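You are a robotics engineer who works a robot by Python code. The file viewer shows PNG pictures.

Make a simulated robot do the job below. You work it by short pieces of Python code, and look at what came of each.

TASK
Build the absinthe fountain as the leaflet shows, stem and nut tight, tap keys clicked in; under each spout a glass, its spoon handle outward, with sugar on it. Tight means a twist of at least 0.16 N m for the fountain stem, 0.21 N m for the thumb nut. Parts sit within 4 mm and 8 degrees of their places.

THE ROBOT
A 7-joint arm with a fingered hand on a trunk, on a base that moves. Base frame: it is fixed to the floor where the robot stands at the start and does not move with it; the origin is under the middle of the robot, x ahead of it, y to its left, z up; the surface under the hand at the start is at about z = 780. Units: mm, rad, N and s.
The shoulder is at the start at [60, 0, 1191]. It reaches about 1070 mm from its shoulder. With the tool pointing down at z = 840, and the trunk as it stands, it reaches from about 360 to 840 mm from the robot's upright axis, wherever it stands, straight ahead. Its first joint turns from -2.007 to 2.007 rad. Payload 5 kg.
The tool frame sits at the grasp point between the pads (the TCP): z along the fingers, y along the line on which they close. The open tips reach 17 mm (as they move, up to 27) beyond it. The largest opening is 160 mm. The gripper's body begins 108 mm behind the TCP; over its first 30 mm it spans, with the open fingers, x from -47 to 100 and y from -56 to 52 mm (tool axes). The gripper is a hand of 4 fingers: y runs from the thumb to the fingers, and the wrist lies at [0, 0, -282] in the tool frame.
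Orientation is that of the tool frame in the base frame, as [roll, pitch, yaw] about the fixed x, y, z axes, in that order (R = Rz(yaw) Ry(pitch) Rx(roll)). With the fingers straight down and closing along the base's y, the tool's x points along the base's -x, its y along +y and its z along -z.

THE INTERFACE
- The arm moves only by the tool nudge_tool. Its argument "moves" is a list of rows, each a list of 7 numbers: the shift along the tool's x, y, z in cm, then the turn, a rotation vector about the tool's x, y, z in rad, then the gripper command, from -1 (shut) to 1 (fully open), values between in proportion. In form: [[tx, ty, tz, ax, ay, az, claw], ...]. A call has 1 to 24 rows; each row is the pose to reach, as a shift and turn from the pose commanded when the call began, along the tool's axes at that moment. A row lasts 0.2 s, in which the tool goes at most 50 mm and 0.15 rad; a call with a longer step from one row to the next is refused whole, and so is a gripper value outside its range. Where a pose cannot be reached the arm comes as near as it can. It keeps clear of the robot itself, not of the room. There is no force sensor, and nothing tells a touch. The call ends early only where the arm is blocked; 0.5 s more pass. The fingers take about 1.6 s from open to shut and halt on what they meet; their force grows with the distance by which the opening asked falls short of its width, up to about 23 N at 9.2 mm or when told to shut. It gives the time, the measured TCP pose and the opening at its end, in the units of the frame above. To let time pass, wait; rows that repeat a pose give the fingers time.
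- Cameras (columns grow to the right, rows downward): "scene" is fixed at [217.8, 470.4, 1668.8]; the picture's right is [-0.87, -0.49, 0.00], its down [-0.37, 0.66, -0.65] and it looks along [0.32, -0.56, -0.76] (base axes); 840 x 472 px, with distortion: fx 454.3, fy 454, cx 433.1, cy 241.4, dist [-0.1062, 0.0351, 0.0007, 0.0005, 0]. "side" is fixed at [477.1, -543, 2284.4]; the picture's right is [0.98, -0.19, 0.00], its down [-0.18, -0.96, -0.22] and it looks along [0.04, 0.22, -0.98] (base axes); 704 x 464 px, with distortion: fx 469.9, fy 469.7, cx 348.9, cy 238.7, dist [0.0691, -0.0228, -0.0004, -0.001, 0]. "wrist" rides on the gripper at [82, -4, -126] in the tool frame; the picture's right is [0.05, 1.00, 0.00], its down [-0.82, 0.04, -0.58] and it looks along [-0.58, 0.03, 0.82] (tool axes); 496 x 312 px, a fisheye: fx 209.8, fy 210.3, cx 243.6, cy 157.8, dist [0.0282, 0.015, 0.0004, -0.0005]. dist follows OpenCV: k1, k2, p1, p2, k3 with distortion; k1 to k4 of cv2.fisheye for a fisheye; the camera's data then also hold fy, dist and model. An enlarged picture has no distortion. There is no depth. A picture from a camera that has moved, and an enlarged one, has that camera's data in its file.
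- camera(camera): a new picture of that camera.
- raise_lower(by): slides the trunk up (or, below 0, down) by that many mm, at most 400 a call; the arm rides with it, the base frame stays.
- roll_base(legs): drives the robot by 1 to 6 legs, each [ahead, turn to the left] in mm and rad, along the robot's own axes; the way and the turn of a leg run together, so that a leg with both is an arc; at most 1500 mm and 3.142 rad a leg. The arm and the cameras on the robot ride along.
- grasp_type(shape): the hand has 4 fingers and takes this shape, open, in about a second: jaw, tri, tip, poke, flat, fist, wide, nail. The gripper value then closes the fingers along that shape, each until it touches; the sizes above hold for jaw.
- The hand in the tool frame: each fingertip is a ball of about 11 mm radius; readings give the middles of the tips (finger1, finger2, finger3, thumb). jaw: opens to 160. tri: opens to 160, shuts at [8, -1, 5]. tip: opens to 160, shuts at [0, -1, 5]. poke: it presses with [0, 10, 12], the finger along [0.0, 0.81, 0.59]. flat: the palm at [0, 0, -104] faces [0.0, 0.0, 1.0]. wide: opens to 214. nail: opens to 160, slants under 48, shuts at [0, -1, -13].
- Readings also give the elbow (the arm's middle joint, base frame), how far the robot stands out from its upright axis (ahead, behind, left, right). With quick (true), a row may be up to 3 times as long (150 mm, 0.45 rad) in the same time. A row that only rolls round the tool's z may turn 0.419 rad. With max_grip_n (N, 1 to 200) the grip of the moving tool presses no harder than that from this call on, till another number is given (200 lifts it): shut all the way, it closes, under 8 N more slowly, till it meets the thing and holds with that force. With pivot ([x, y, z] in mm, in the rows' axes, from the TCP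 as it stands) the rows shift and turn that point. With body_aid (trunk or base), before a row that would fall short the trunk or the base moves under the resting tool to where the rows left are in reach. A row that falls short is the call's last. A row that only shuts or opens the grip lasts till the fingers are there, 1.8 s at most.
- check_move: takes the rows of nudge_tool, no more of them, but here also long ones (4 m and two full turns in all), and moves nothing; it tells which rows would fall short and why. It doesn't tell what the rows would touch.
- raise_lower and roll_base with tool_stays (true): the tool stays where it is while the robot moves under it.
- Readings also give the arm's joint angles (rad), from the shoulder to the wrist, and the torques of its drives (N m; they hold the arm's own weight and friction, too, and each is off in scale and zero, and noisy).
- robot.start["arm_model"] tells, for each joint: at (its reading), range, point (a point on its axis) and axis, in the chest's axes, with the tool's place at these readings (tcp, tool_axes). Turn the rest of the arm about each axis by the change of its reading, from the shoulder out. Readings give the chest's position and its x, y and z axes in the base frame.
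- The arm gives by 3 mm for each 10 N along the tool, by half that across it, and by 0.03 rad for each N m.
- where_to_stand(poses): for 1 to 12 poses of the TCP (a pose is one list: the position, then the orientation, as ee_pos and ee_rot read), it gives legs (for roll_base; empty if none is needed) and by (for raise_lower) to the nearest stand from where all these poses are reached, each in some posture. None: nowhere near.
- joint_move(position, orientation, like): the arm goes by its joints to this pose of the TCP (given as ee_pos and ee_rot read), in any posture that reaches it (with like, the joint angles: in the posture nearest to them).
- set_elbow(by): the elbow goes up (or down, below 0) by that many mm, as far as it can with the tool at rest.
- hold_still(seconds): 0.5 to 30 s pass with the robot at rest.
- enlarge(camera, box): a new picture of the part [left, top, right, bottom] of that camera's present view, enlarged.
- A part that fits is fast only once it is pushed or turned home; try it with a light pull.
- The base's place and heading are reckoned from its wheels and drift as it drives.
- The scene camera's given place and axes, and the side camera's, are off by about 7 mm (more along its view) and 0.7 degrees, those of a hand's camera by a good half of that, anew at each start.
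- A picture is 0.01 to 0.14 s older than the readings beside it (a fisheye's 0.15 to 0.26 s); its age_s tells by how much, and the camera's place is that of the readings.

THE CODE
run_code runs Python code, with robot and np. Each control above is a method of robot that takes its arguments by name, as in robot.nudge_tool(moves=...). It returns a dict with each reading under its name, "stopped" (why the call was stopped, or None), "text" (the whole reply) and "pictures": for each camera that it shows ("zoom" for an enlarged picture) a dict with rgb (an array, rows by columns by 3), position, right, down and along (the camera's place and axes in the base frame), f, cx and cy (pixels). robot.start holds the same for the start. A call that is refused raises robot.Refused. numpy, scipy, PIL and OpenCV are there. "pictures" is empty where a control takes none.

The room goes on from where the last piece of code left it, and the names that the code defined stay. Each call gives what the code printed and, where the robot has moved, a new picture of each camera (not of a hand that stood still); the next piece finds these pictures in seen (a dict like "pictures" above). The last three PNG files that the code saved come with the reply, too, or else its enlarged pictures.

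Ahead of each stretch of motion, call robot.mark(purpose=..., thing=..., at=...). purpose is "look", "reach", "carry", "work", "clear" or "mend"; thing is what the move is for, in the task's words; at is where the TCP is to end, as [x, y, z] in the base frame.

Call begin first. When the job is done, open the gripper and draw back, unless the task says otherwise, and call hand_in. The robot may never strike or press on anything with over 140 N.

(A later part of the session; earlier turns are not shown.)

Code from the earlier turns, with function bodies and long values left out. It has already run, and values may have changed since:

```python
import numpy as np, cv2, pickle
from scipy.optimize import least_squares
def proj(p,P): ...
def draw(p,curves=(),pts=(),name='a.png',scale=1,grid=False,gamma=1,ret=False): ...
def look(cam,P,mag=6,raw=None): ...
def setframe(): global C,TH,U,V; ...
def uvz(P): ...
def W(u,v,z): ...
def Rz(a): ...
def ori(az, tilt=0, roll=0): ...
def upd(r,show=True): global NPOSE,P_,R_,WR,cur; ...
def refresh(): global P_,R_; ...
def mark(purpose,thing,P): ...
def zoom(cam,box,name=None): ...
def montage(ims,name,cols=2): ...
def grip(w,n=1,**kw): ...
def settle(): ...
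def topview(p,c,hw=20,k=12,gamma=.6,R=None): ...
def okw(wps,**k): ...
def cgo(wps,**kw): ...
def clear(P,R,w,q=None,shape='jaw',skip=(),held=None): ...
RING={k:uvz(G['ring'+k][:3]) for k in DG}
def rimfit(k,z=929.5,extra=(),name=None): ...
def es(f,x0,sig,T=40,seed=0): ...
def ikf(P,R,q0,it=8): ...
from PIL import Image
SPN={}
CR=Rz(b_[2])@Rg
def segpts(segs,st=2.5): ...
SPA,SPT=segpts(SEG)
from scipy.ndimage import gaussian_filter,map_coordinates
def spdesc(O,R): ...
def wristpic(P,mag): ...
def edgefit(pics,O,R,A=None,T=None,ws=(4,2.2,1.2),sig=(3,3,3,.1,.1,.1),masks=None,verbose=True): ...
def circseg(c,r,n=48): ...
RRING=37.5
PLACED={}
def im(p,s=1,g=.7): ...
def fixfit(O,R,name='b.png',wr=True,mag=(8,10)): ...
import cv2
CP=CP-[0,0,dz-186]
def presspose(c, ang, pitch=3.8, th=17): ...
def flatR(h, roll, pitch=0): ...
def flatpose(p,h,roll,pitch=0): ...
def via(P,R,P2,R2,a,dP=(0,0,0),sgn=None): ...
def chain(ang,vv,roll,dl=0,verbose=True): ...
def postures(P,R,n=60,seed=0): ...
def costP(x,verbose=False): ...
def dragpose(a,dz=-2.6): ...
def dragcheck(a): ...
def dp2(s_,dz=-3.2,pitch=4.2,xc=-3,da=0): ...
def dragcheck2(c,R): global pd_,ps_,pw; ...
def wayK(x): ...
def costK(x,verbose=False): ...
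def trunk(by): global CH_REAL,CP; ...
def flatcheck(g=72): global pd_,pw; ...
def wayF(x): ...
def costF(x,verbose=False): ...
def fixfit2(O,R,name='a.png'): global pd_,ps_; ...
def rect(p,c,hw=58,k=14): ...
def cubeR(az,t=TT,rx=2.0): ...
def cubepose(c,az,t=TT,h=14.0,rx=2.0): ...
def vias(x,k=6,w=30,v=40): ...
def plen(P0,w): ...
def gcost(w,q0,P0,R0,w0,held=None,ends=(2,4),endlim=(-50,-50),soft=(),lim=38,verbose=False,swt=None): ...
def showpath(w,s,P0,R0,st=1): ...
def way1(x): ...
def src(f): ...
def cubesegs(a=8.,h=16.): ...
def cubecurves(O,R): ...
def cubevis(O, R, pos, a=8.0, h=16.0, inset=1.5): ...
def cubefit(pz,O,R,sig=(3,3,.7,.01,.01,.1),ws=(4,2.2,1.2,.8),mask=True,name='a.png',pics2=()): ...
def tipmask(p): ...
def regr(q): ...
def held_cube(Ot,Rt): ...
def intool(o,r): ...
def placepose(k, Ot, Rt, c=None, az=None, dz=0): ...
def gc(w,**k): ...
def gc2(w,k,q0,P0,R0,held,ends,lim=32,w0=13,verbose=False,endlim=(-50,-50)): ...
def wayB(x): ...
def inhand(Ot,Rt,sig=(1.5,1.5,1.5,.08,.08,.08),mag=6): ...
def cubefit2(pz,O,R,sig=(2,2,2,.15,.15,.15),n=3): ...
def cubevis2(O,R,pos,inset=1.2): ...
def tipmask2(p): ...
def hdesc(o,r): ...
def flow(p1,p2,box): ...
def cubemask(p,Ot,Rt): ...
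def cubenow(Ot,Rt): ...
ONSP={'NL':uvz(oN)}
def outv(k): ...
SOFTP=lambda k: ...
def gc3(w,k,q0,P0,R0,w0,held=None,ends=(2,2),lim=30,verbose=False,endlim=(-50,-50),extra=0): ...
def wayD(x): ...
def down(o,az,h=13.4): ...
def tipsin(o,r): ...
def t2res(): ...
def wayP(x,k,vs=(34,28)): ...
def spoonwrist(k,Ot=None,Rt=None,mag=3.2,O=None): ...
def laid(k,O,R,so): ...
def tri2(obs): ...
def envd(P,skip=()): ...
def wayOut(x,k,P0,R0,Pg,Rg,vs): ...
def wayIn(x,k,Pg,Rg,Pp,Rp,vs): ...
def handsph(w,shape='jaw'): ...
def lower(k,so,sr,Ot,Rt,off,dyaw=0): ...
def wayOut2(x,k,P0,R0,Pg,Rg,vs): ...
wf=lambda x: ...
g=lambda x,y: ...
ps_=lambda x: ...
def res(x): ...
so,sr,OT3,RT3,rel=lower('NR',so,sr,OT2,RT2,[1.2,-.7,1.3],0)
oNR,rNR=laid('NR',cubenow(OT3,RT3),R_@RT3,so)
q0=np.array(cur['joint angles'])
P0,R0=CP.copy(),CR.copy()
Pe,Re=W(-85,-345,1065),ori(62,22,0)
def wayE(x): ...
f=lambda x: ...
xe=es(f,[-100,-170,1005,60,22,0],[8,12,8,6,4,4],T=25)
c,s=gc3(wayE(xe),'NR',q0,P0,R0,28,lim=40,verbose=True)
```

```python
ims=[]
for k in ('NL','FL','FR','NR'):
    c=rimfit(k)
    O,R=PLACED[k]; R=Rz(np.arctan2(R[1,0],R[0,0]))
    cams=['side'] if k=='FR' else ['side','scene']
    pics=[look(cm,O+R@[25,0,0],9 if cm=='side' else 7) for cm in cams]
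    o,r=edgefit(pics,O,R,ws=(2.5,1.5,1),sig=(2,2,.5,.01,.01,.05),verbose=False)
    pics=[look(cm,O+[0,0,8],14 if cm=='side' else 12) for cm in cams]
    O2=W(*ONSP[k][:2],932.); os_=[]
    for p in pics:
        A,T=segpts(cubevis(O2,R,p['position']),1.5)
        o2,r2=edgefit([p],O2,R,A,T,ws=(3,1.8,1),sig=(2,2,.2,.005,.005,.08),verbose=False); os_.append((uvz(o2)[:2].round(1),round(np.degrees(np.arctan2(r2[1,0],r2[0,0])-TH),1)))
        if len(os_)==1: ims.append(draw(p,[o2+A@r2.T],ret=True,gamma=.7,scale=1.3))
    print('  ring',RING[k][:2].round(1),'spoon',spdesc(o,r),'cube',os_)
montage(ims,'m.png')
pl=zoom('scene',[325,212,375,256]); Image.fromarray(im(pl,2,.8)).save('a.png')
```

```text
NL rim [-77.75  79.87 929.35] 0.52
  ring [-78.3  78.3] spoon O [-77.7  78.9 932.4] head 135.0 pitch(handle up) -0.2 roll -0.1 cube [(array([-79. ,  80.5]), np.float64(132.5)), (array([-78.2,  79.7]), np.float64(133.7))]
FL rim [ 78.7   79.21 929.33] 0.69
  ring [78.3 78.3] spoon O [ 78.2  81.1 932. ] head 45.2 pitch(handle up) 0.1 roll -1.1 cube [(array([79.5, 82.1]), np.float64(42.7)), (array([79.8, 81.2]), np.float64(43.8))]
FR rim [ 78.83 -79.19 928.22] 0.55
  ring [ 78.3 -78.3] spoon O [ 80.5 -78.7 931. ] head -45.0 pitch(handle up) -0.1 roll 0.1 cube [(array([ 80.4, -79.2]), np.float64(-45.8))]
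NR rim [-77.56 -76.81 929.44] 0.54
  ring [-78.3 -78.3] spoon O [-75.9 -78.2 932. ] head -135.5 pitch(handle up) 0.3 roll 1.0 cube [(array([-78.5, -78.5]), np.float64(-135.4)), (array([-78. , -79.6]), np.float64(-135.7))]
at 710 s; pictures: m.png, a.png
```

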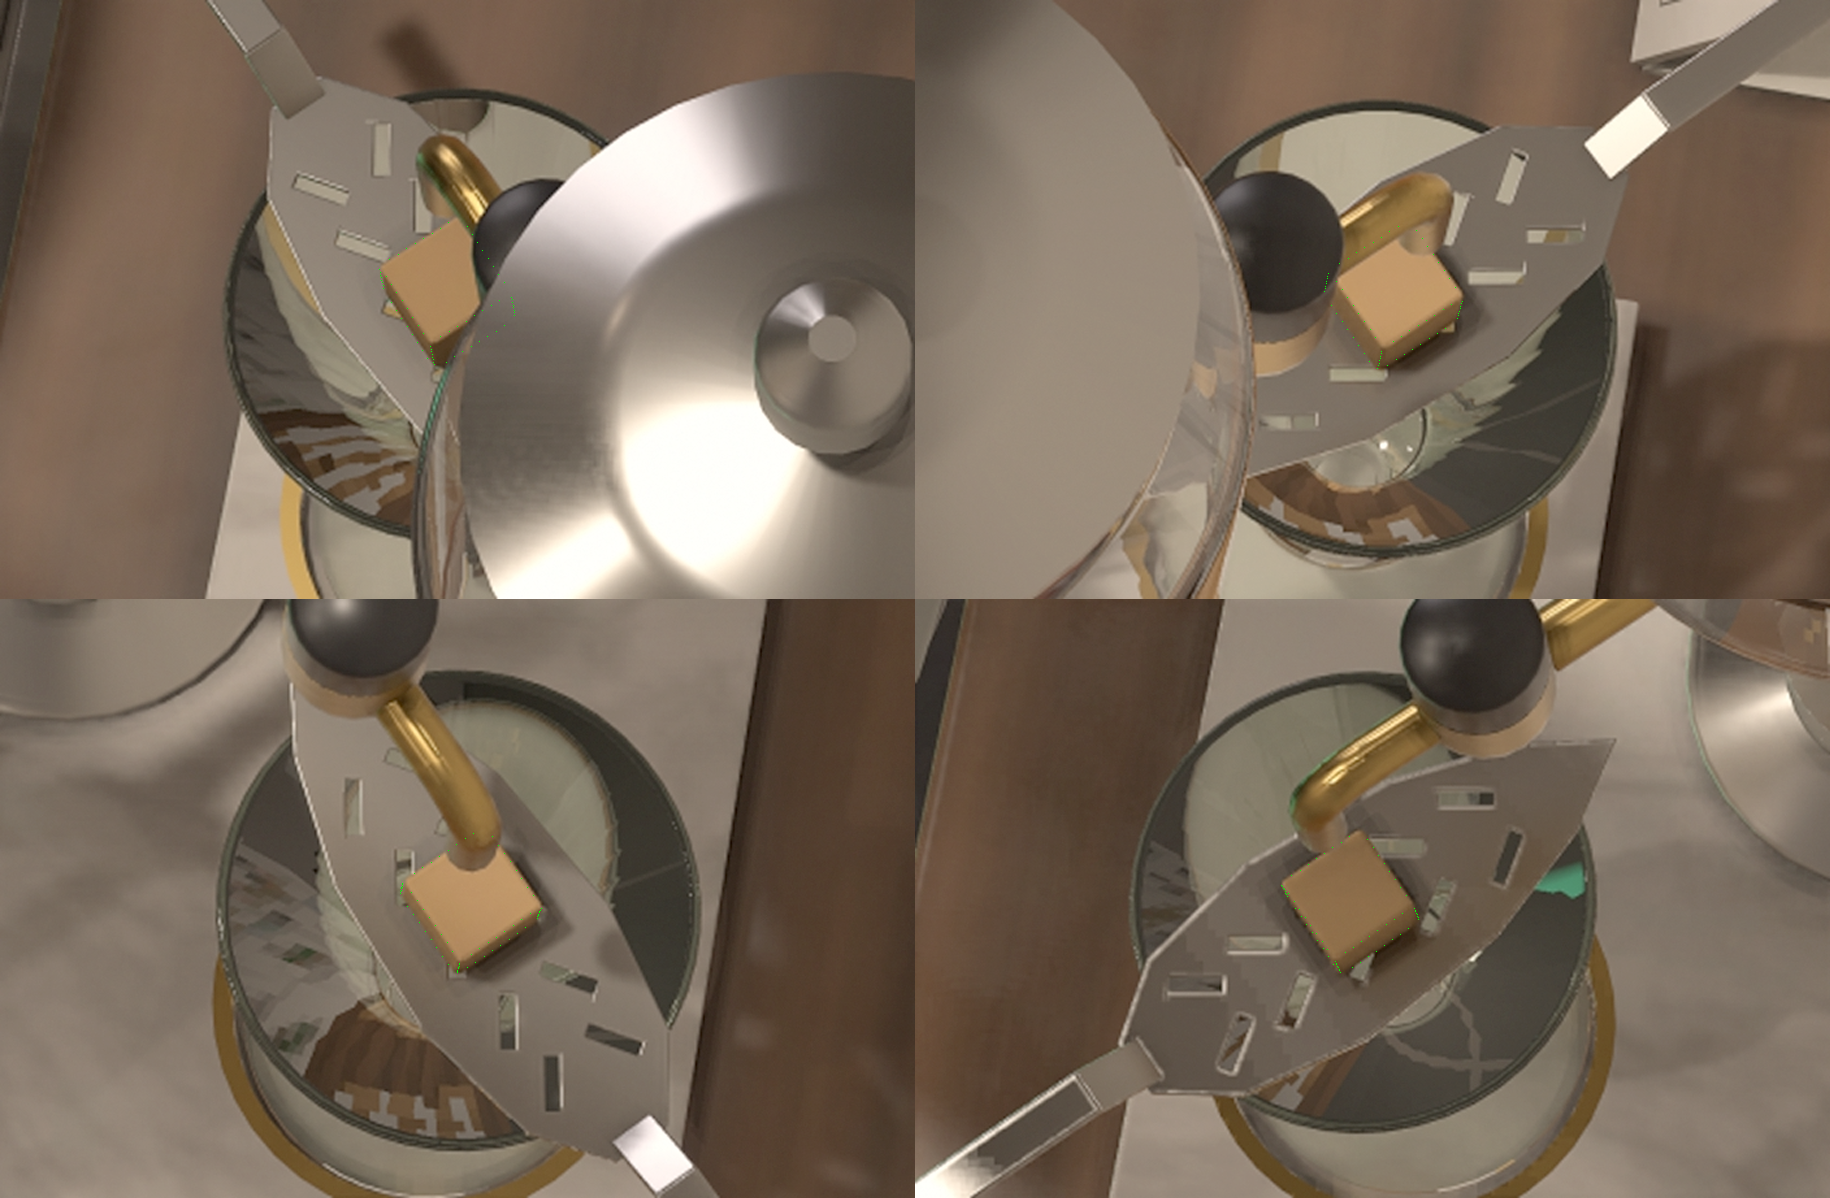

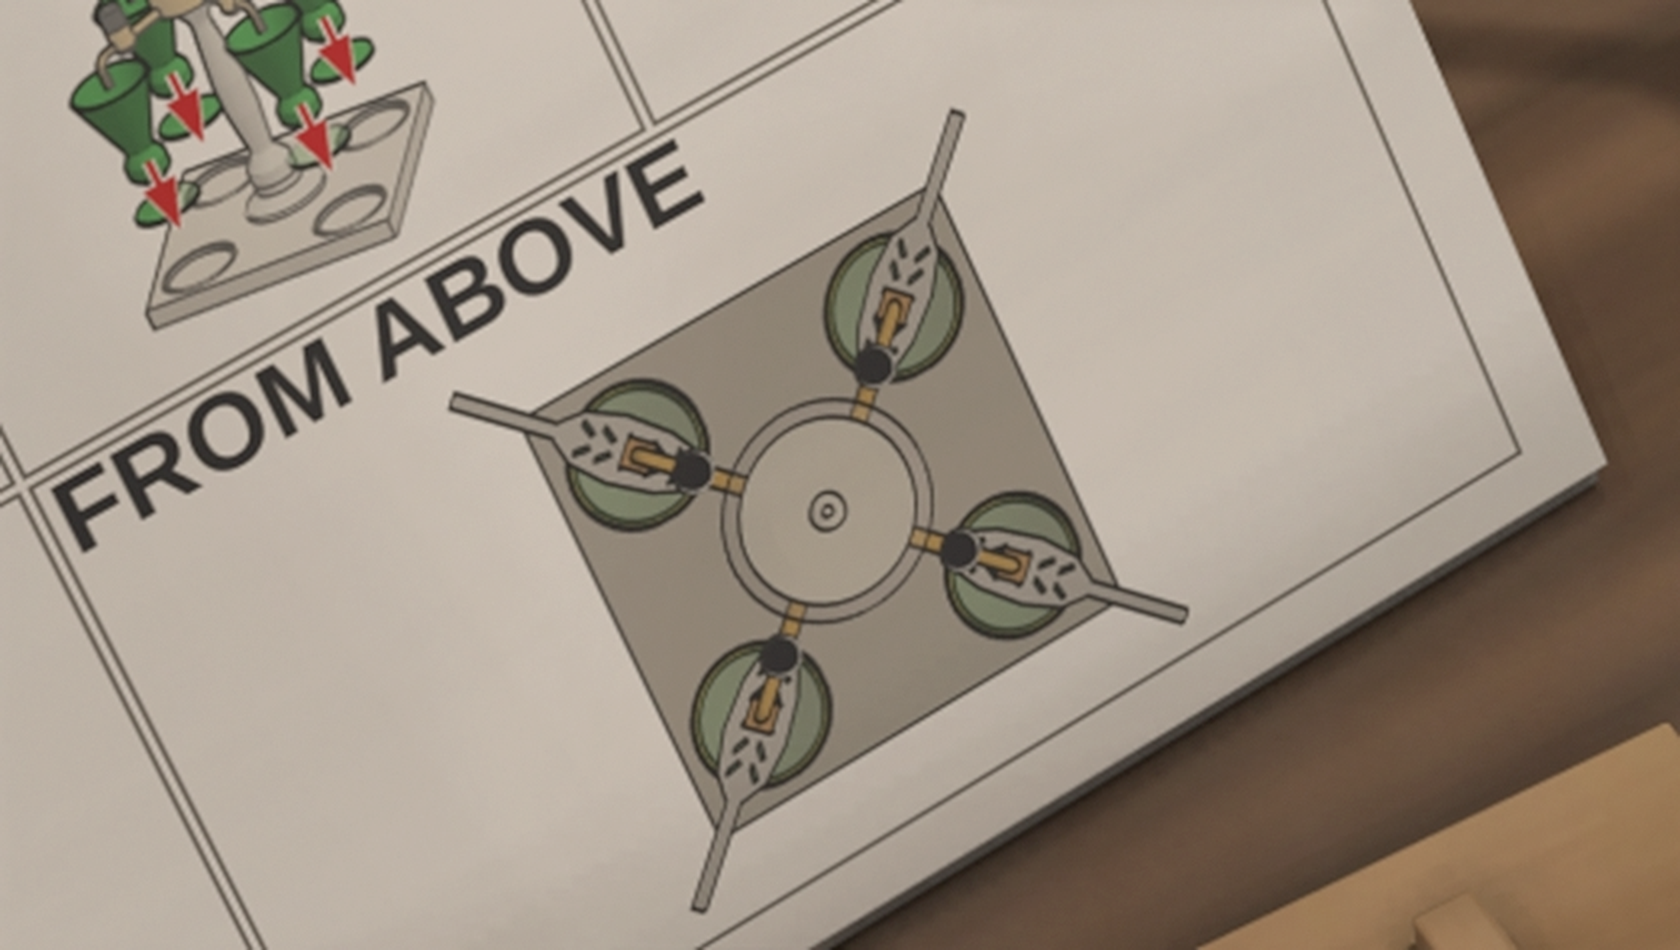

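```python
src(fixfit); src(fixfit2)
ims=[]
for cm,mag in (('side',9),('scene',7)):
    p=look(cm,W(95,95,932),mag)
    for z in (931.8,929.3):
        t=topview(p,W(78.3,78.3,z),hw=62,k=7.5,gamma=.7).copy()
        c=int(62*7.5); cv2.circle(t,(c,c),int(38.7*7.5),(0,255,0),1); cv2.line(t,(c-400,c-400),(c+400,c+400),(0,255,255),1); cv2.line(t,(c-400,c+400),(c+400,c-400),(0,255,255),1)
        ims.append(t)
montage([ims[0],ims[2]],'m.png')
```

```text
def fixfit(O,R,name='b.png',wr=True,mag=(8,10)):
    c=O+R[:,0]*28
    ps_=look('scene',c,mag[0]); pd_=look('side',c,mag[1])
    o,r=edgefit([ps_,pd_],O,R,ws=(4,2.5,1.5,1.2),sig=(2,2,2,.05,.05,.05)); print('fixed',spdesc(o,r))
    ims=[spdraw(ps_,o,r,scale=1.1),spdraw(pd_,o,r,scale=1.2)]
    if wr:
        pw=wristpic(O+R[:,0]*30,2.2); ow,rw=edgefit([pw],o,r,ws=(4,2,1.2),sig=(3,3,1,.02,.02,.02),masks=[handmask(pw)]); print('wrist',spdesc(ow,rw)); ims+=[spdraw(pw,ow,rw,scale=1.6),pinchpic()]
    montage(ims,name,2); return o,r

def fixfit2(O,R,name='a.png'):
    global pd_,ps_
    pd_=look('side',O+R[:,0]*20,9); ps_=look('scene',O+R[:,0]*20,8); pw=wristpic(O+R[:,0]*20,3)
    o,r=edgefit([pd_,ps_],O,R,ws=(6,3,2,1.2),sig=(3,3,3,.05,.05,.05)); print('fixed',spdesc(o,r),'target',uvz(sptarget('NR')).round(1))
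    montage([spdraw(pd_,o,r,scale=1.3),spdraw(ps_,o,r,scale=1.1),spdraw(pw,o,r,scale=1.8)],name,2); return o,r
at 710 s; pictures: m.png
```

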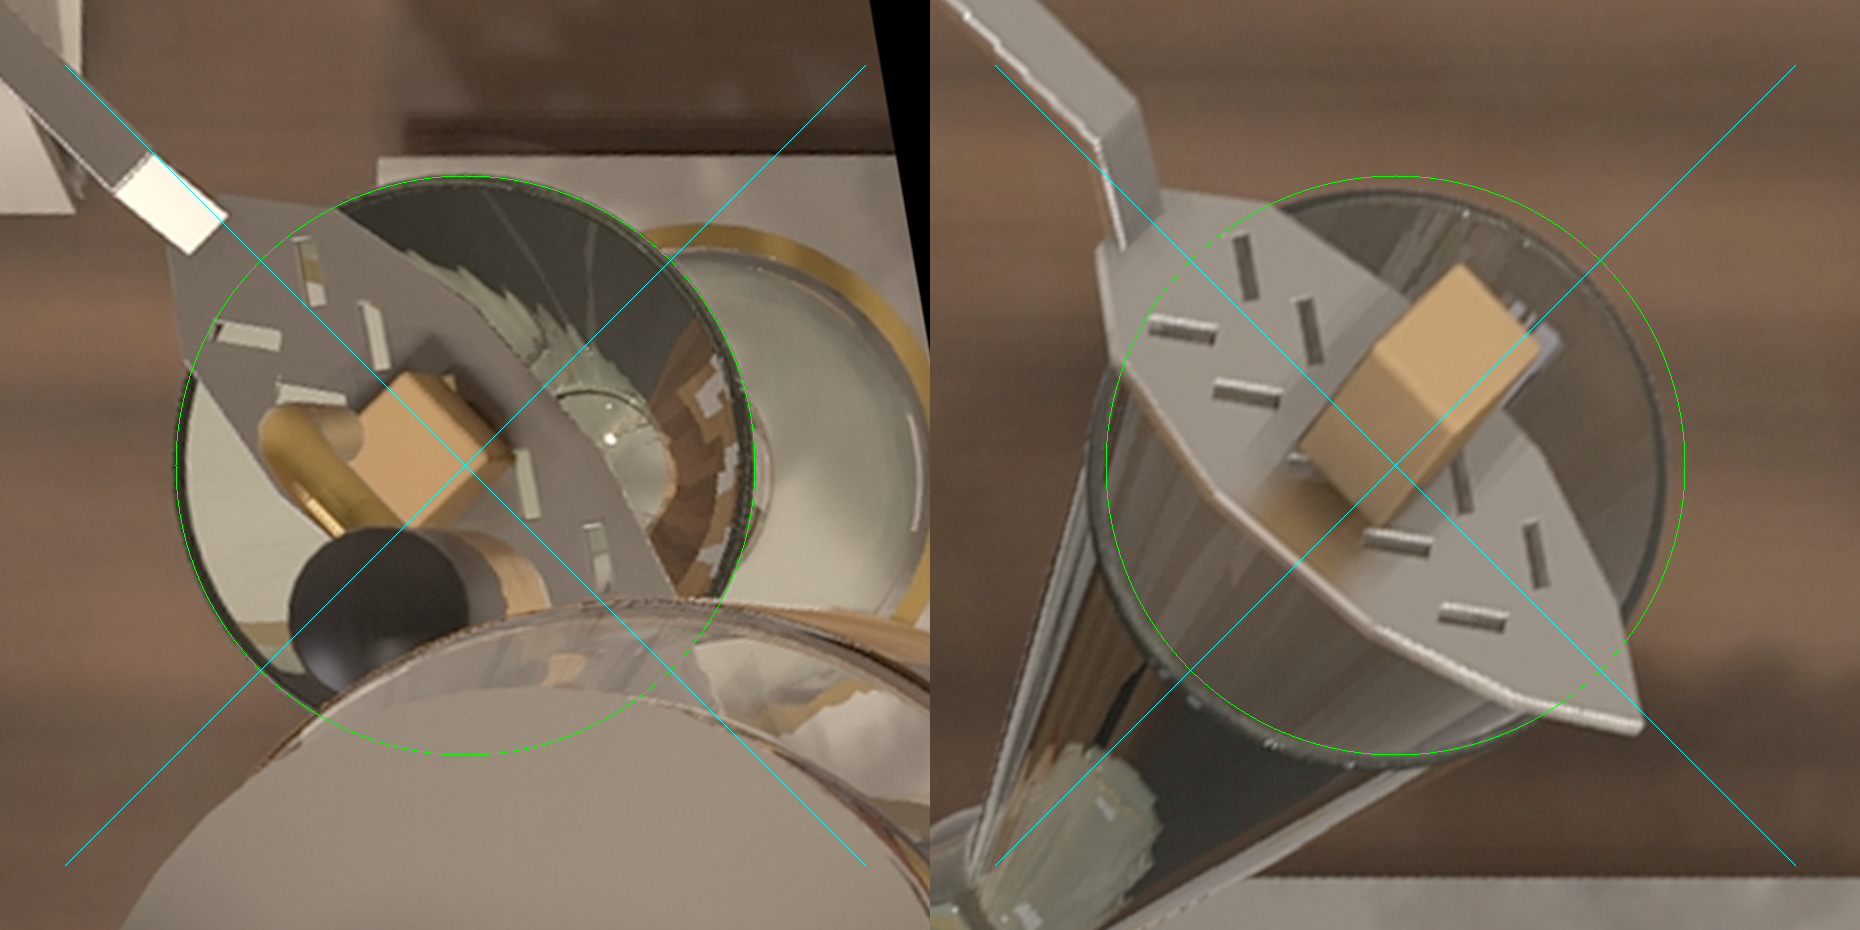

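```python
pl=zoom('scene',[333,214,367,256])
Image.fromarray(im(pl,2,.8)).save('a.png'); print(pl['rgb'].shape)
pl0=zoom('scene',[325,212,375,256])
srcp=np.float32([(524,414),(936,184),(1121,598),(722,838)])/2
S=4.; Hh=cv2.getPerspectiveTransform(srcp,np.float32([(-125,-125),(125,-125),(125,125),(-125,125)])*S+700)
t=cv2.warpPerspective(pl0['rgb'],Hh,(1401,1401),flags=cv2.INTER_CUBIC)
avg=np.mean([np.rot90(t,i).astype(float) for i in range(4)],0)
M=cv2.getRotationMatrix2D((700+78.3*S,700+78.3*S),45,3.0); M[:,2]+=np.array([650,450])-(700+78.3*S)
q_=cv2.warpAffine(avg.astype(np.uint8),M,(1900,900),flags=cv2.INTER_CUBIC); q_=(255*(q_/255.)**.8).astype(np.uint8)
cv2.circle(q_,(650,450),int(38.7*12),(0,255,0),1); cv2.rectangle(q_,(650-96,450-96),(650+96,450+96),(0,255,255),1)
Image.fromarray(q_).save('b.png')
```

```text
(475, 840, 3)
at 710 s; pictures: a.png, b.png
```

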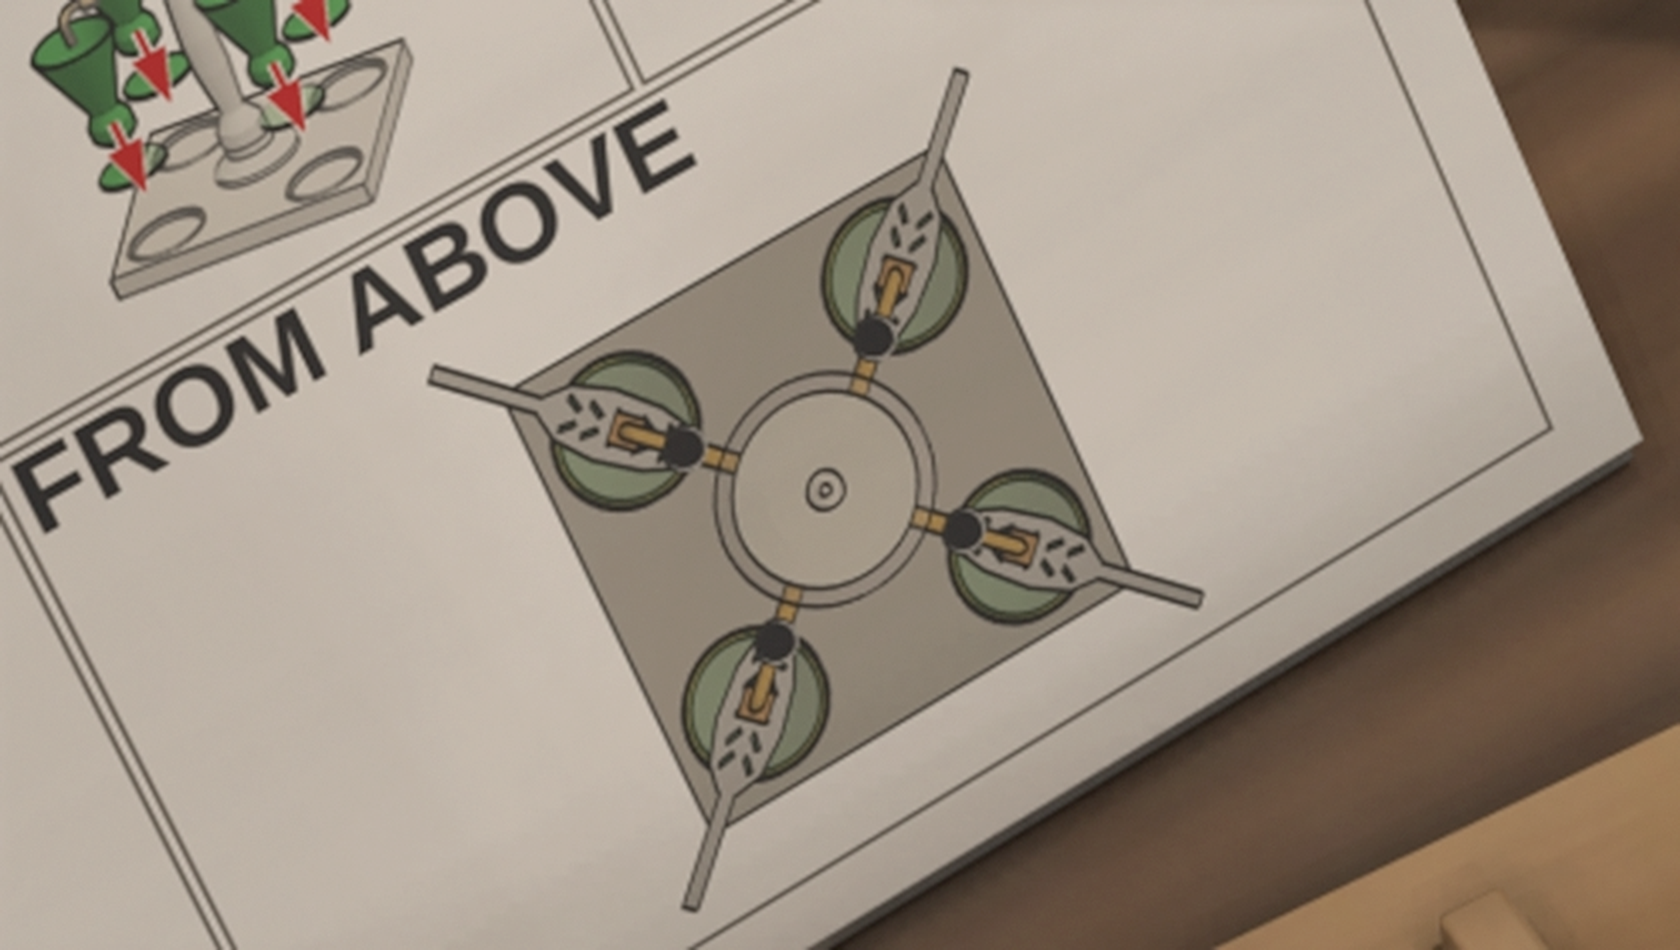

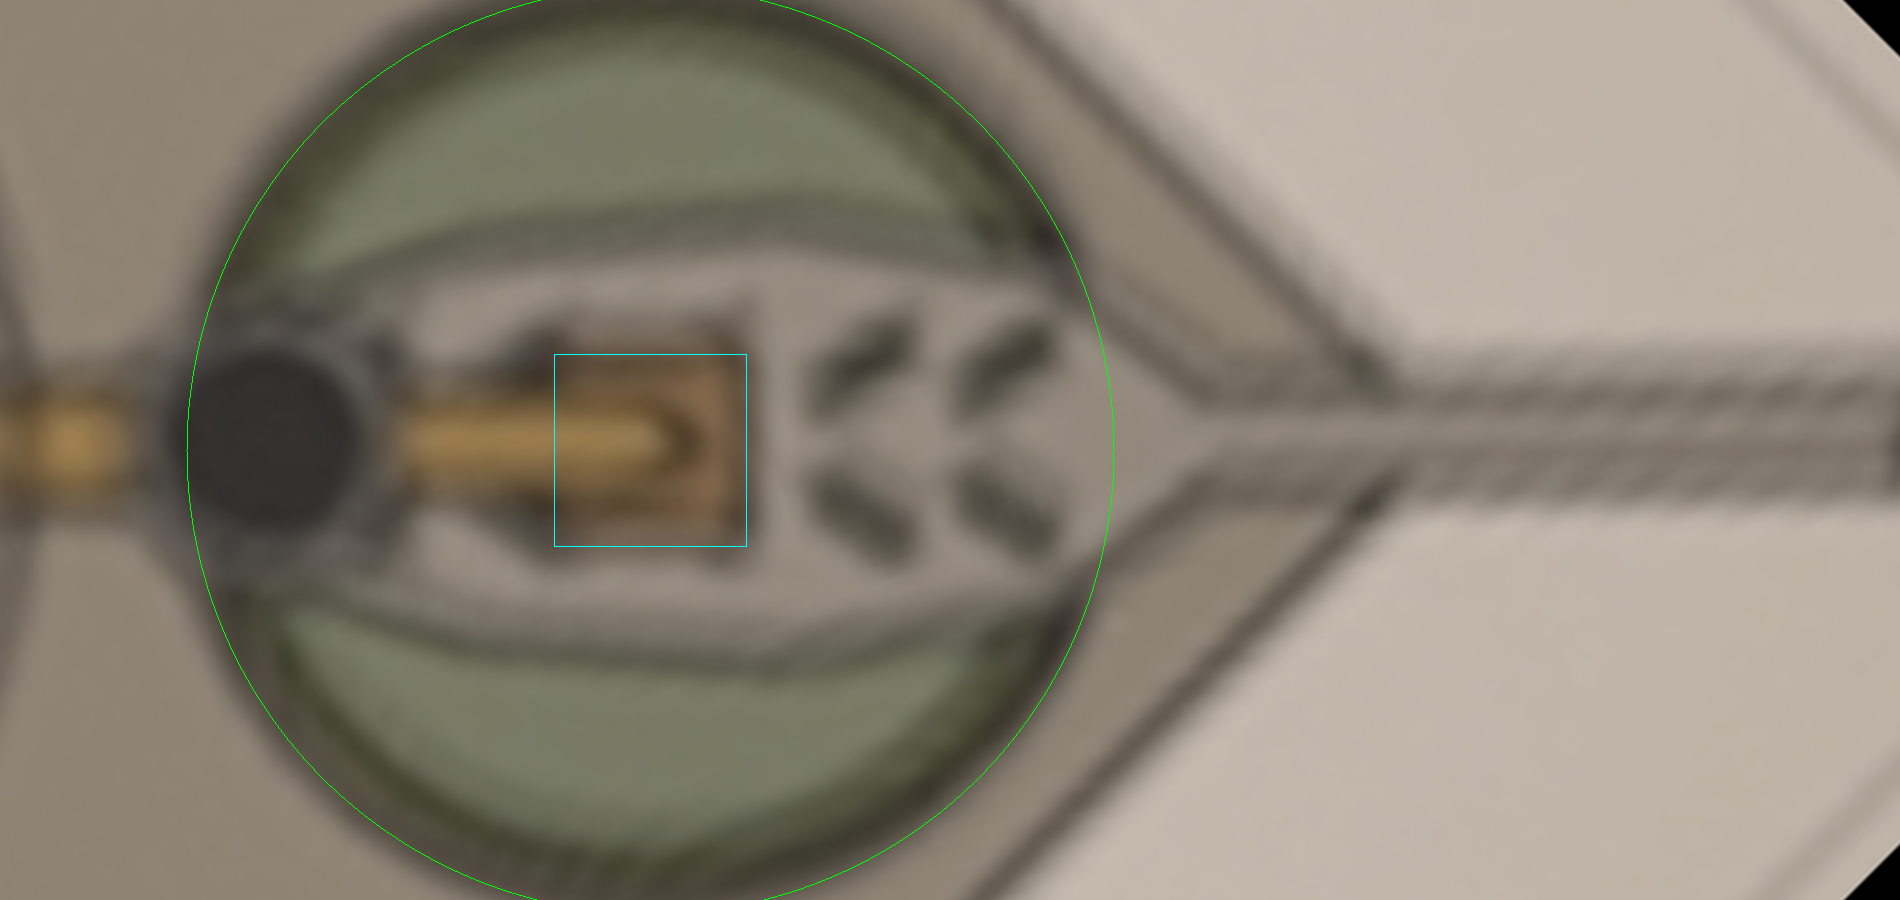

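```python
g_=lambda p:np.log(p['rgb'].astype(np.float32).mean(2)+15)
G0=cv2.GaussianBlur(g_(pl0),(0,0),.6); S=2.; n_=int(170*S)
def rect(x,img=G0,S=S,n=n_):
    Hh=cv2.getPerspectiveTransform(np.float32(srcp+x.reshape(4,2)),np.float32([(-125,-125),(125,-125),(125,125),(-125,125)])*S+n)
    gx,gy=np.meshgrid(np.arange(2*n+1.),np.arange(2*n+1.)); Q=np.stack([gx,gy,np.ones_like(gx)],-1)@np.linalg.inv(Hh).T
    return map_coordinates(img,[Q[...,1]/Q[...,2],Q[...,0]/Q[...,2]],order=1,mode='nearest')
def rs(x):
    t=rect(x); t=t-gaussian_filter(t,12); m=(t+t[::-1]); m=m+m[:,::-1]; m=(m+m.T)/8
    return np.r_[(t-m)[n_-260:n_+261,n_-260:n_+261].ravel(),.5*x]
xl=least_squares(rs,np.zeros(8),diff_step=None,x_scale=1,jac=lambda x:np.array([(rs(x+.1*e)-rs(x-.1*e))/.2 for e in np.eye(8)]).T,max_nfev=12).x; print(xl.round(2))
t=rect(xl,g_(pl0),6.,6*170); m=(t+t[::-1]); m=m+m[:,::-1]; m=(m+m.T)/8
M=cv2.getRotationMatrix2D((1020+78.3*6,1020+78.3*6),45,2.0); M[:,2]+=np.array([650,500])-(1020+78.3*6)
q_=cv2.warpAffine(m.astype(np.float32),M,(1990,1000),flags=cv2.INTER_CUBIC)
Q8=cv2.cvtColor(cv2.normalize(q_,None,0,255,cv2.NORM_MINMAX).astype(np.uint8),cv2.COLOR_GRAY2RGB)
cv2.circle(Q8,(650,500),int(38.7*12),(0,255,0),1); cv2.rectangle(Q8,(650-96,500-96),(650+96,500+96),(0,255,255),1)
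Image.fromarray(Q8).save('b.png')
def dark(x0,x1,y0,y1):
    a=q_[y0:y1,x0:x1]; w_=np.clip(np.percentile(a,70)-a,0,None)**2; gy,gx=np.mgrid[y0:y1,x0:x1]; return (((w_*gx).sum()/w_.sum()-650)/12).round(2),(((w_*gy).sum()/w_.sum()-500)/12).round(2)
print('slots',dark(790,935,355,495),dark(935,1075,360,495))
# circle of the glass outline
pts=[]
for a in np.radians(np.r_[np.arange(35,150,5)]):
    r=np.arange(34,43,.05); pr=map_coordinates(q_,[500+12*r*np.sin(a),650+12*r*np.cos(a)],order=1); pts.append(r[pr.argmin()]*np.array([np.cos(a),np.sin(a)]))
pts=np.array(pts); print('circle',least_squares(lambda x:np.hypot(pts[:,0]-x[0],pts[:,1])-x[1],[0,38],loss='cauchy',f_scale=.2).x.round(2))
pr=q_[430:445].mean(0); print('cube outer face',((np.argmin(pr[715:790])+715-650)/12).round(2),'handle end',((np.argmin(q_[485:515].mean(0)[1800:1980])+1800-650)/12).round(2))
```

```text
[-1.96  3.18 -1.61  0.23 -0.49 -0.78 -0.49 -0.79]
slots (np.float64(18.1), np.float64(-6.08)) (np.float64(30.18), np.float64(-6.04))
circle [ 0.02 37.83]
cube outer face 7.83 handle end 105.25
at 710 s; pictures: b.png
```

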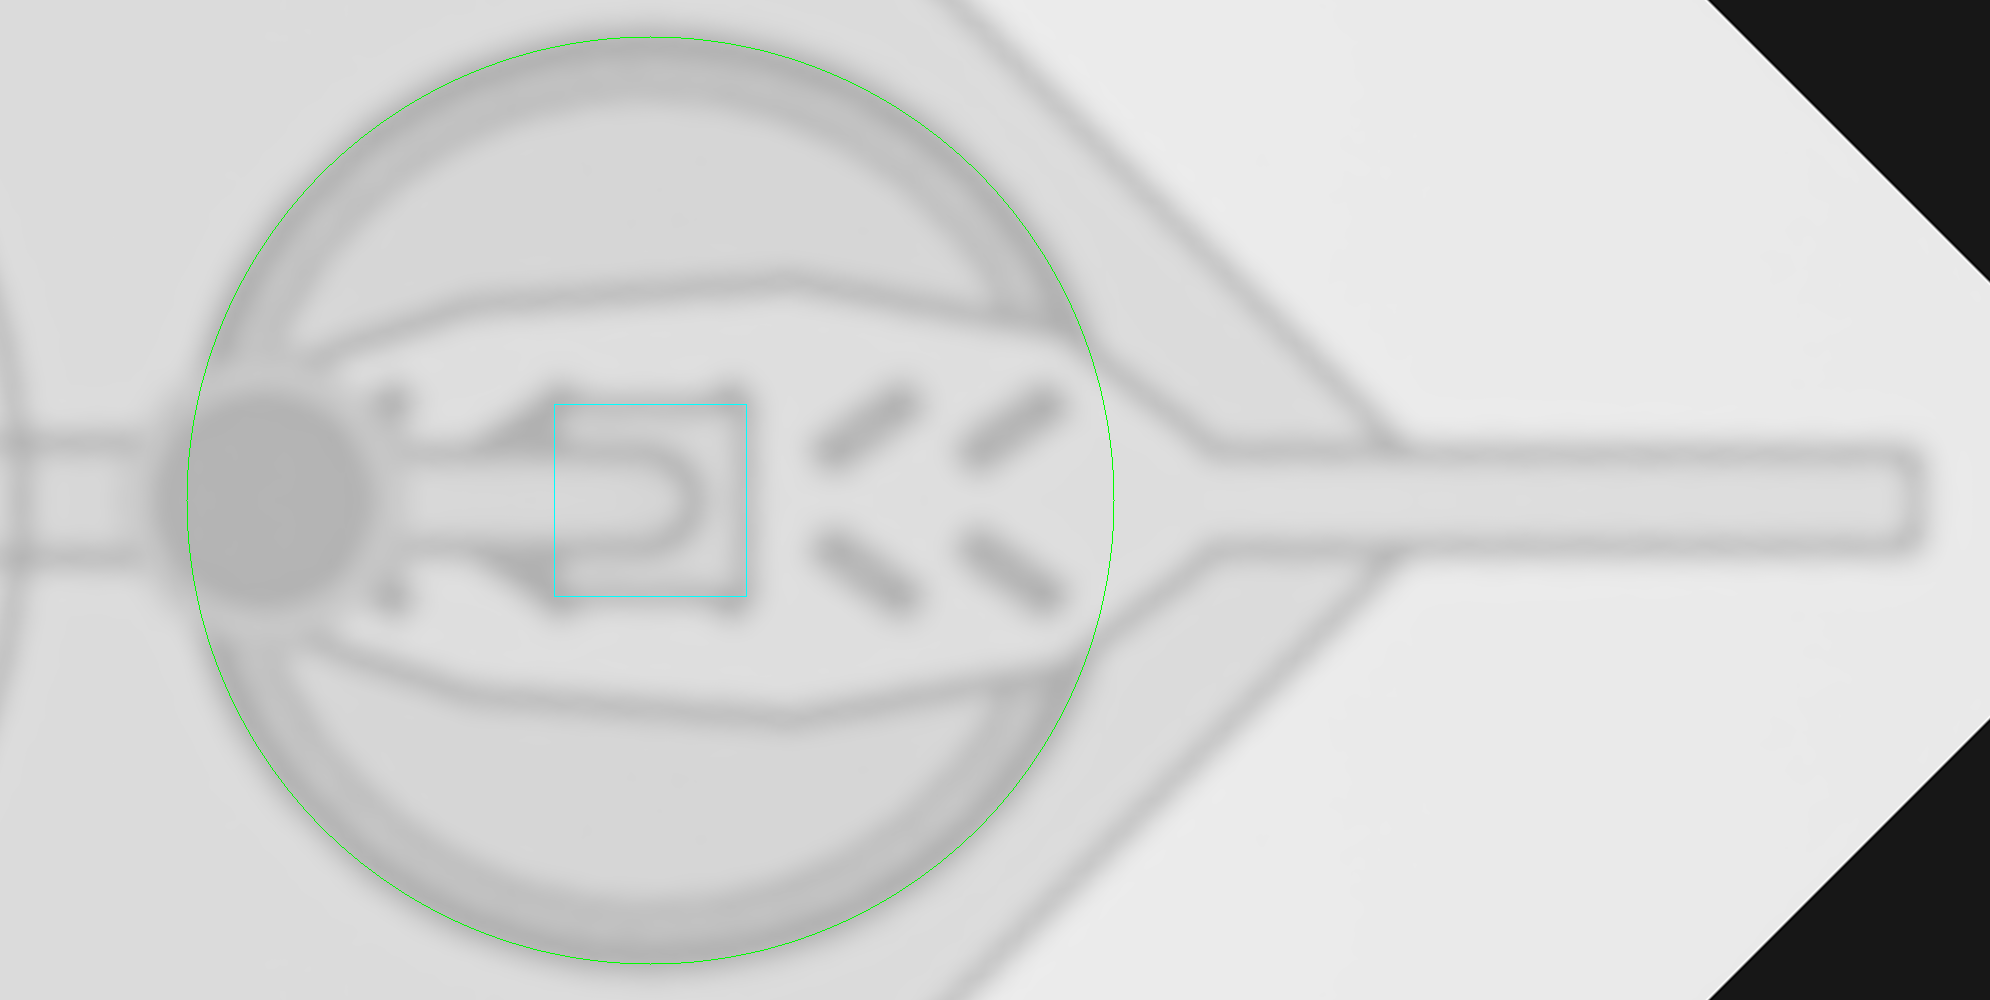

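```python
def radial(p,k,z,x0=-52,x1=52,hw=24,s=9,gamma=.7):
    c=W(*RING[k][:2],z); ex=outv(k); ey=np.cross([0,0,1.],ex)
    X,Y=np.meshgrid(np.arange(x0,x1,1/s),np.arange(hw,-hw,-1/s)); Pp_=c+X[...,None]*ex+Y[...,None]*ey
    uv=proj(p,Pp_.reshape(-1,3)).reshape(*X.shape,2).astype(np.float32)
    t=(255*(cv2.remap(p['rgb'],uv[...,0],uv[...,1],cv2.INTER_CUBIC)/255.)**gamma).astype(np.uint8)
    px=lambda x,y:(int(round((x-x0)*s)),int(round((hw-y)*s)))
    for x in (18.05,30.1):
        for y in (-6.05,6.05): cv2.drawMarker(t,px(x,y),(0,255,0),cv2.MARKER_CROSS,14,1)
    cv2.rectangle(t,px(-8,8),px(8,-8),(0,255,255),1); cv2.putText(t,k,(5,25),0,.9,(255,255,0),2)
    return t
ims=[]; PZ={}
for k in ('FL','FR','NL','NR'):
    for cm,mag in (('side',12),('scene',9)):
        p=look(cm,W(*RING[k][:2],932),mag); PZ[k,cm]=p; ims.append(radial(p,k,932.0))
montage(ims,'m.png',2)
for k in ('FL','FR','NL','NR'):
    for cm,mag in (('side',12),('scene',10)):
        c=W(*RING[k]); p=look(cm,c,mag); A,T=circseg(c,RRING,90)
        o,_=edgefit([p],c,np.eye(3),A-c,T,ws=(1.5,1,.8),sig=(2,2,.01,.001,.001,.001),verbose=False); print(k,cm,'ring offset',(Rz(-TH)@(o-c))[:2].round(2))
```

```text
FL side ring offset [ 0.11 -0.24]
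FL scene ring offset [-0.17  0.01]
FR side ring offset [ 0.08 -0.23]
FR scene ring offset [-0.18 -0.11]
NL side ring offset [-0.13  0.02]
NL scene ring offset [ 0.   -0.14]
NR side ring offset [ 0.28 -0.2 ]
NR scene ring offset [-0.03  0.02]
at 710 s; pictures: m.png
```

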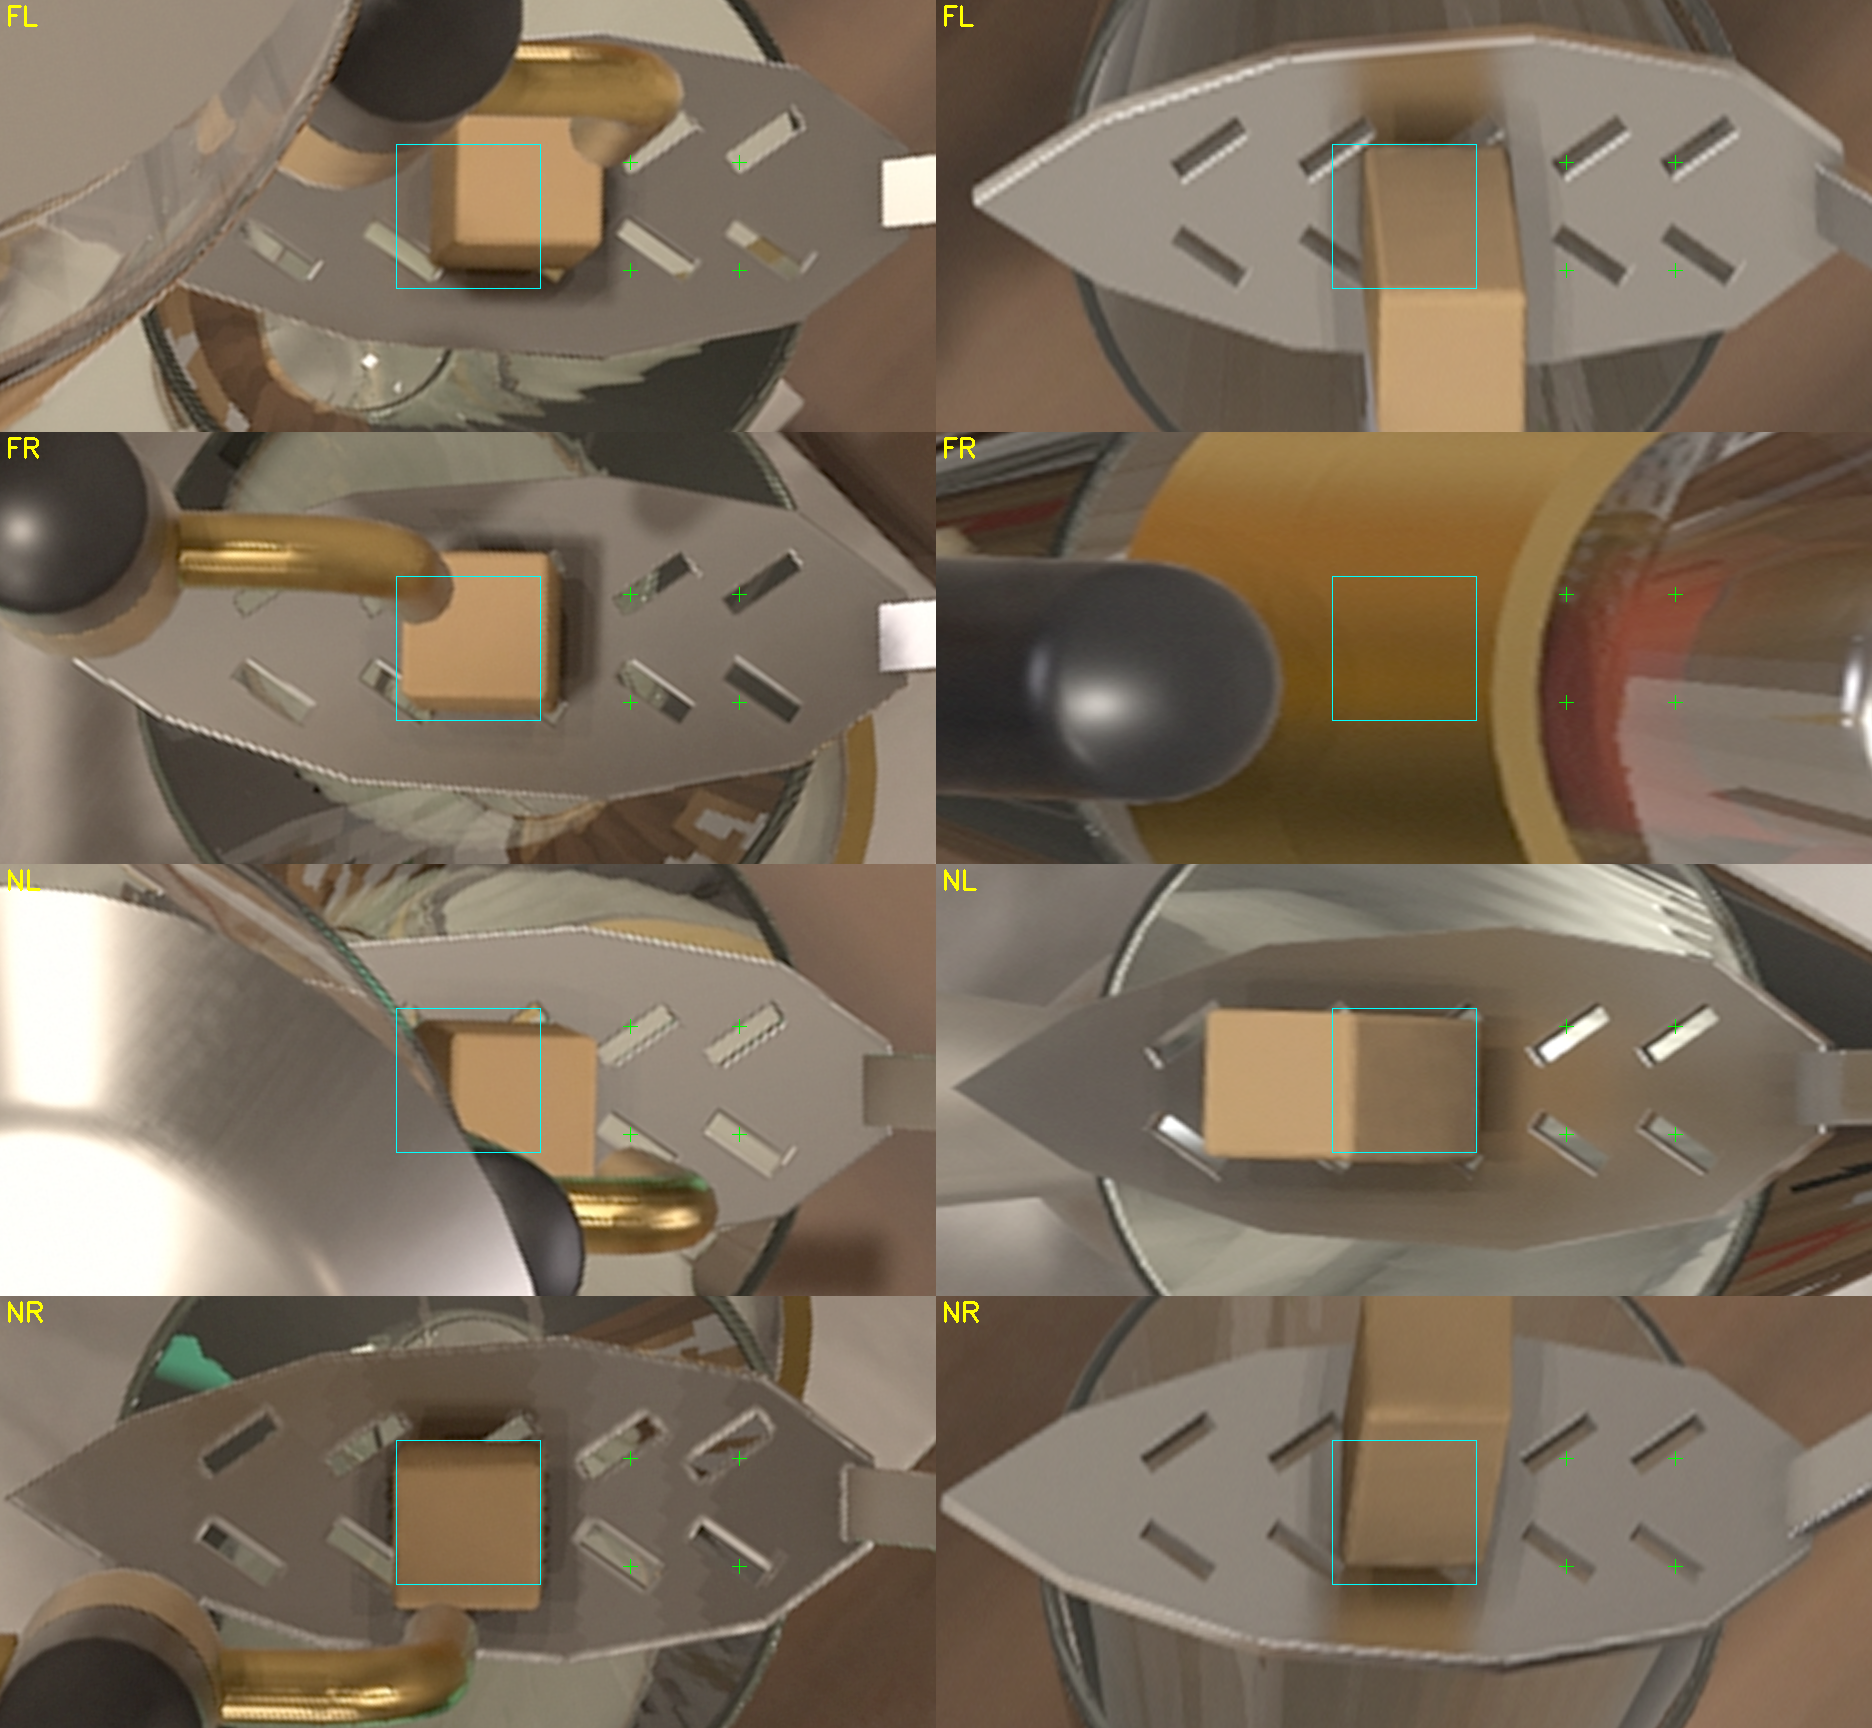

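```python
ex=outv('FL'); ey=np.cross([0,0,1.],ex)
SPO=W(*RING['FL'][:2],932.6)+ex*2.1+ey*2.05      # spoon origin now
HE=SPO+ex*106.1+[0,0,6.1]; print(uvz(HE),SPN['FL'],SPA[SPA[:,0]>100])
WP=40; TT_=np.array([0,-13-WP/2+.5,4.1])
def pushpose(x,gap):
    R=cubeR(x[0],x[1],x[2]); return HE+ex*(13+gap)-R@TT_,R
q0=np.array(cur['joint angles']); qref=np.array([-.7,1.1,-.45,1.65,-1.8,-1.0,-.3])
def fs(x,verbose=False):
    m=1e3
    for gap in (10,-3):
        P,R=pushpose(x,gap); q,e,_=ikf(P,R,qref,30); c=clear(P,R,WP,q,'tip'); c.pop(('thumb','spoonFL'),None); m=min(m,min(c.values()))
        if verbose: print(q.round(2),sorted((round(v),'%s/%s'%k) for k,v in c.items())[:6],'push dir in tool',(R.T@-ex).round(2))
    d=R.T@-ex
    return -m+100*max(0,.45-d[1])+100*max(0,.2-d[0])+.03*abs(x[1])+.1*abs(x[2])+e
xp=es(fs,[95,10,5],[8,6,5],T=20); fs(xp,True)
```

```text
[153.375 156.243 938.7  ] (array([111.723, 111.723, 935.   ]), array([150.614, 150.614, 937.   ])) [[102.305   4.      7.   ]
 [104.835   4.      7.   ]
 [102.305  -4.      7.   ]
 [104.835  -4.      7.   ]
 [106.1    -2.667   7.   ]
 [106.1     0.      7.   ]
 [106.1     2.667   7.   ]]
evals 547 cost -19.1 [77.  0.  2.]
[-1.08  1.15 -0.61  1.58 -1.99 -0.89  0.15] [(19, 'thumb/leaflet'), (38, 'f0/spoonFL'), (43, 'cam/tapFL')] push dir in tool [0.85 0.53 0.02]
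[-1.08  1.13 -0.61  1.63 -1.98 -0.86  0.1 ] [(29, 'thumb/leaflet'), (35, 'cam/tapFL'), (38, 'f0/spoonFL'), (52, 'f0/FL'), (55, 'f30/tapFL')] push dir in tool [0.85 0.53 0.02]
at 710 s; pictures: none, as the robot has not moved
```

```python
out_=[]
for az in range(60,141,10):
    for tl in (-20,-10,0,10,20):
        for rx in (-30,-22,-15,-8,0): out_.append((round(fs([az,tl,rx]),1),az,tl,rx))
out_.sort(); print(out_[:12])
for o_ in out_[:4]: print(o_); fs(o_[1:],True)
```

```text
[(np.float64(-19.0), 80, 0, 0), (np.float64(-19.0), 90, 0, 0), (np.float64(-19.0), 100, 0, 0), (np.float64(-18.6), 90, -10, 0), (np.float64(-18.6), 100, -20, 0), (np.float64(-18.5), 70, -20, -8), (np.float64(-18.5), 100, -10, 0), (np.float64(-18.3), 80, -10, 0), (np.float64(-18.1), 80, 10, 0), (np.float64(-17.9), 90, 10, 0), (np.float64(-17.8), 90, -20, 0), (np.float64(-17.7), 80, -20, -8)]
(np.float64(-19.0), 80, 0, 0)
[-1.1   1.14 -0.62  1.63 -1.98 -0.82  0.05] [(19, 'thumb/leaflet'), (36, 'f0/spoonFL'), (42, 'cam/tapFL'), (59, 'f0/FL')] push dir in tool [0.82 0.57 0.  ]
[-1.1   1.12 -0.61  1.67 -1.97 -0.79  0.  ] [(29, 'thumb/leaflet'), (33, 'cam/tapFL'), (36, 'f0/spoonFL'), (48, 'f0/FL'), (51, 'f30/tapFL'), (56, 'palm/tapFL')] push dir in tool [0.82 0.57 0.  ]
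(np.float64(-19.0), 90, 0, 0)
[-1.09  1.13 -0.6   1.63 -1.99 -0.81 -0.14] [(19, 'thumb/leaflet'), (29, 'f0/spoonFL'), (45, 'f30/tapFL'), (46, 'f30/FL'), (48, 'f0/FL'), (53, 'cam/tapFL')] push dir in tool [0.71 0.71 0.  ]
[-1.08  1.11 -0.6   1.68 -1.98 -0.78 -0.18] [(29, 'f0/spoonFL'), (29, 'thumb/leaflet'), (36, 'f30/tapFL'), (37, 'f0/FL'), (45, 'cam/tapFL'), (47, 'f30/FL')] push dir in tool [0.71 0.71 0.  ]
(np.float64(-19.0), 100, 0, 0)
[-1.07  1.12 -0.59  1.64 -2.01 -0.79 -0.32] [(19, 'thumb/leaflet'), (20, 'f0/spoonFL'), (28, 'f30/FL'), (28, 'f30/tapFL'), (38, 'f0/FL'), (41, 'f30/cubeFL')] push dir in tool [0.57 0.82 0.  ]
[-1.07  1.11 -0.59  1.68 -2.   -0.77 -0.36] [(20, 'f0/spoonFL'), (20, 'f30/tapFL'), (27, 'f0/FL'), (29, 'thumb/leaflet'), (30, 'f30/FL'), (41, 'f30/cubeFL')] push dir in tool [0.57 0.82 0.  ]
(np.float64(-18.6), 90, -10, 0)
[-1.22  1.21 -0.71  1.57 -2.12 -0.87  0.11] [(19, 'thumb/leaflet'), (29, 'f0/spoonFL'), (48, 'f0/FL'), (51, 'f30/FL'), (60, 'f30/tapFL')] push dir in tool [0.7  0.71 0.12]
[-1.22  1.19 -0.7   1.61 -2.11 -0.84  0.07] [(28, 'thumb/leaflet'), (29, 'f0/spoonFL'), (37, 'f0/FL'), (51, 'f30/FL'), (52, 'f30/tapFL'), (57, 'cam/tapFL')] push dir in tool [0.7  0.71 0.12]
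at 710 s; pictures: none, as the robot has not moved
```

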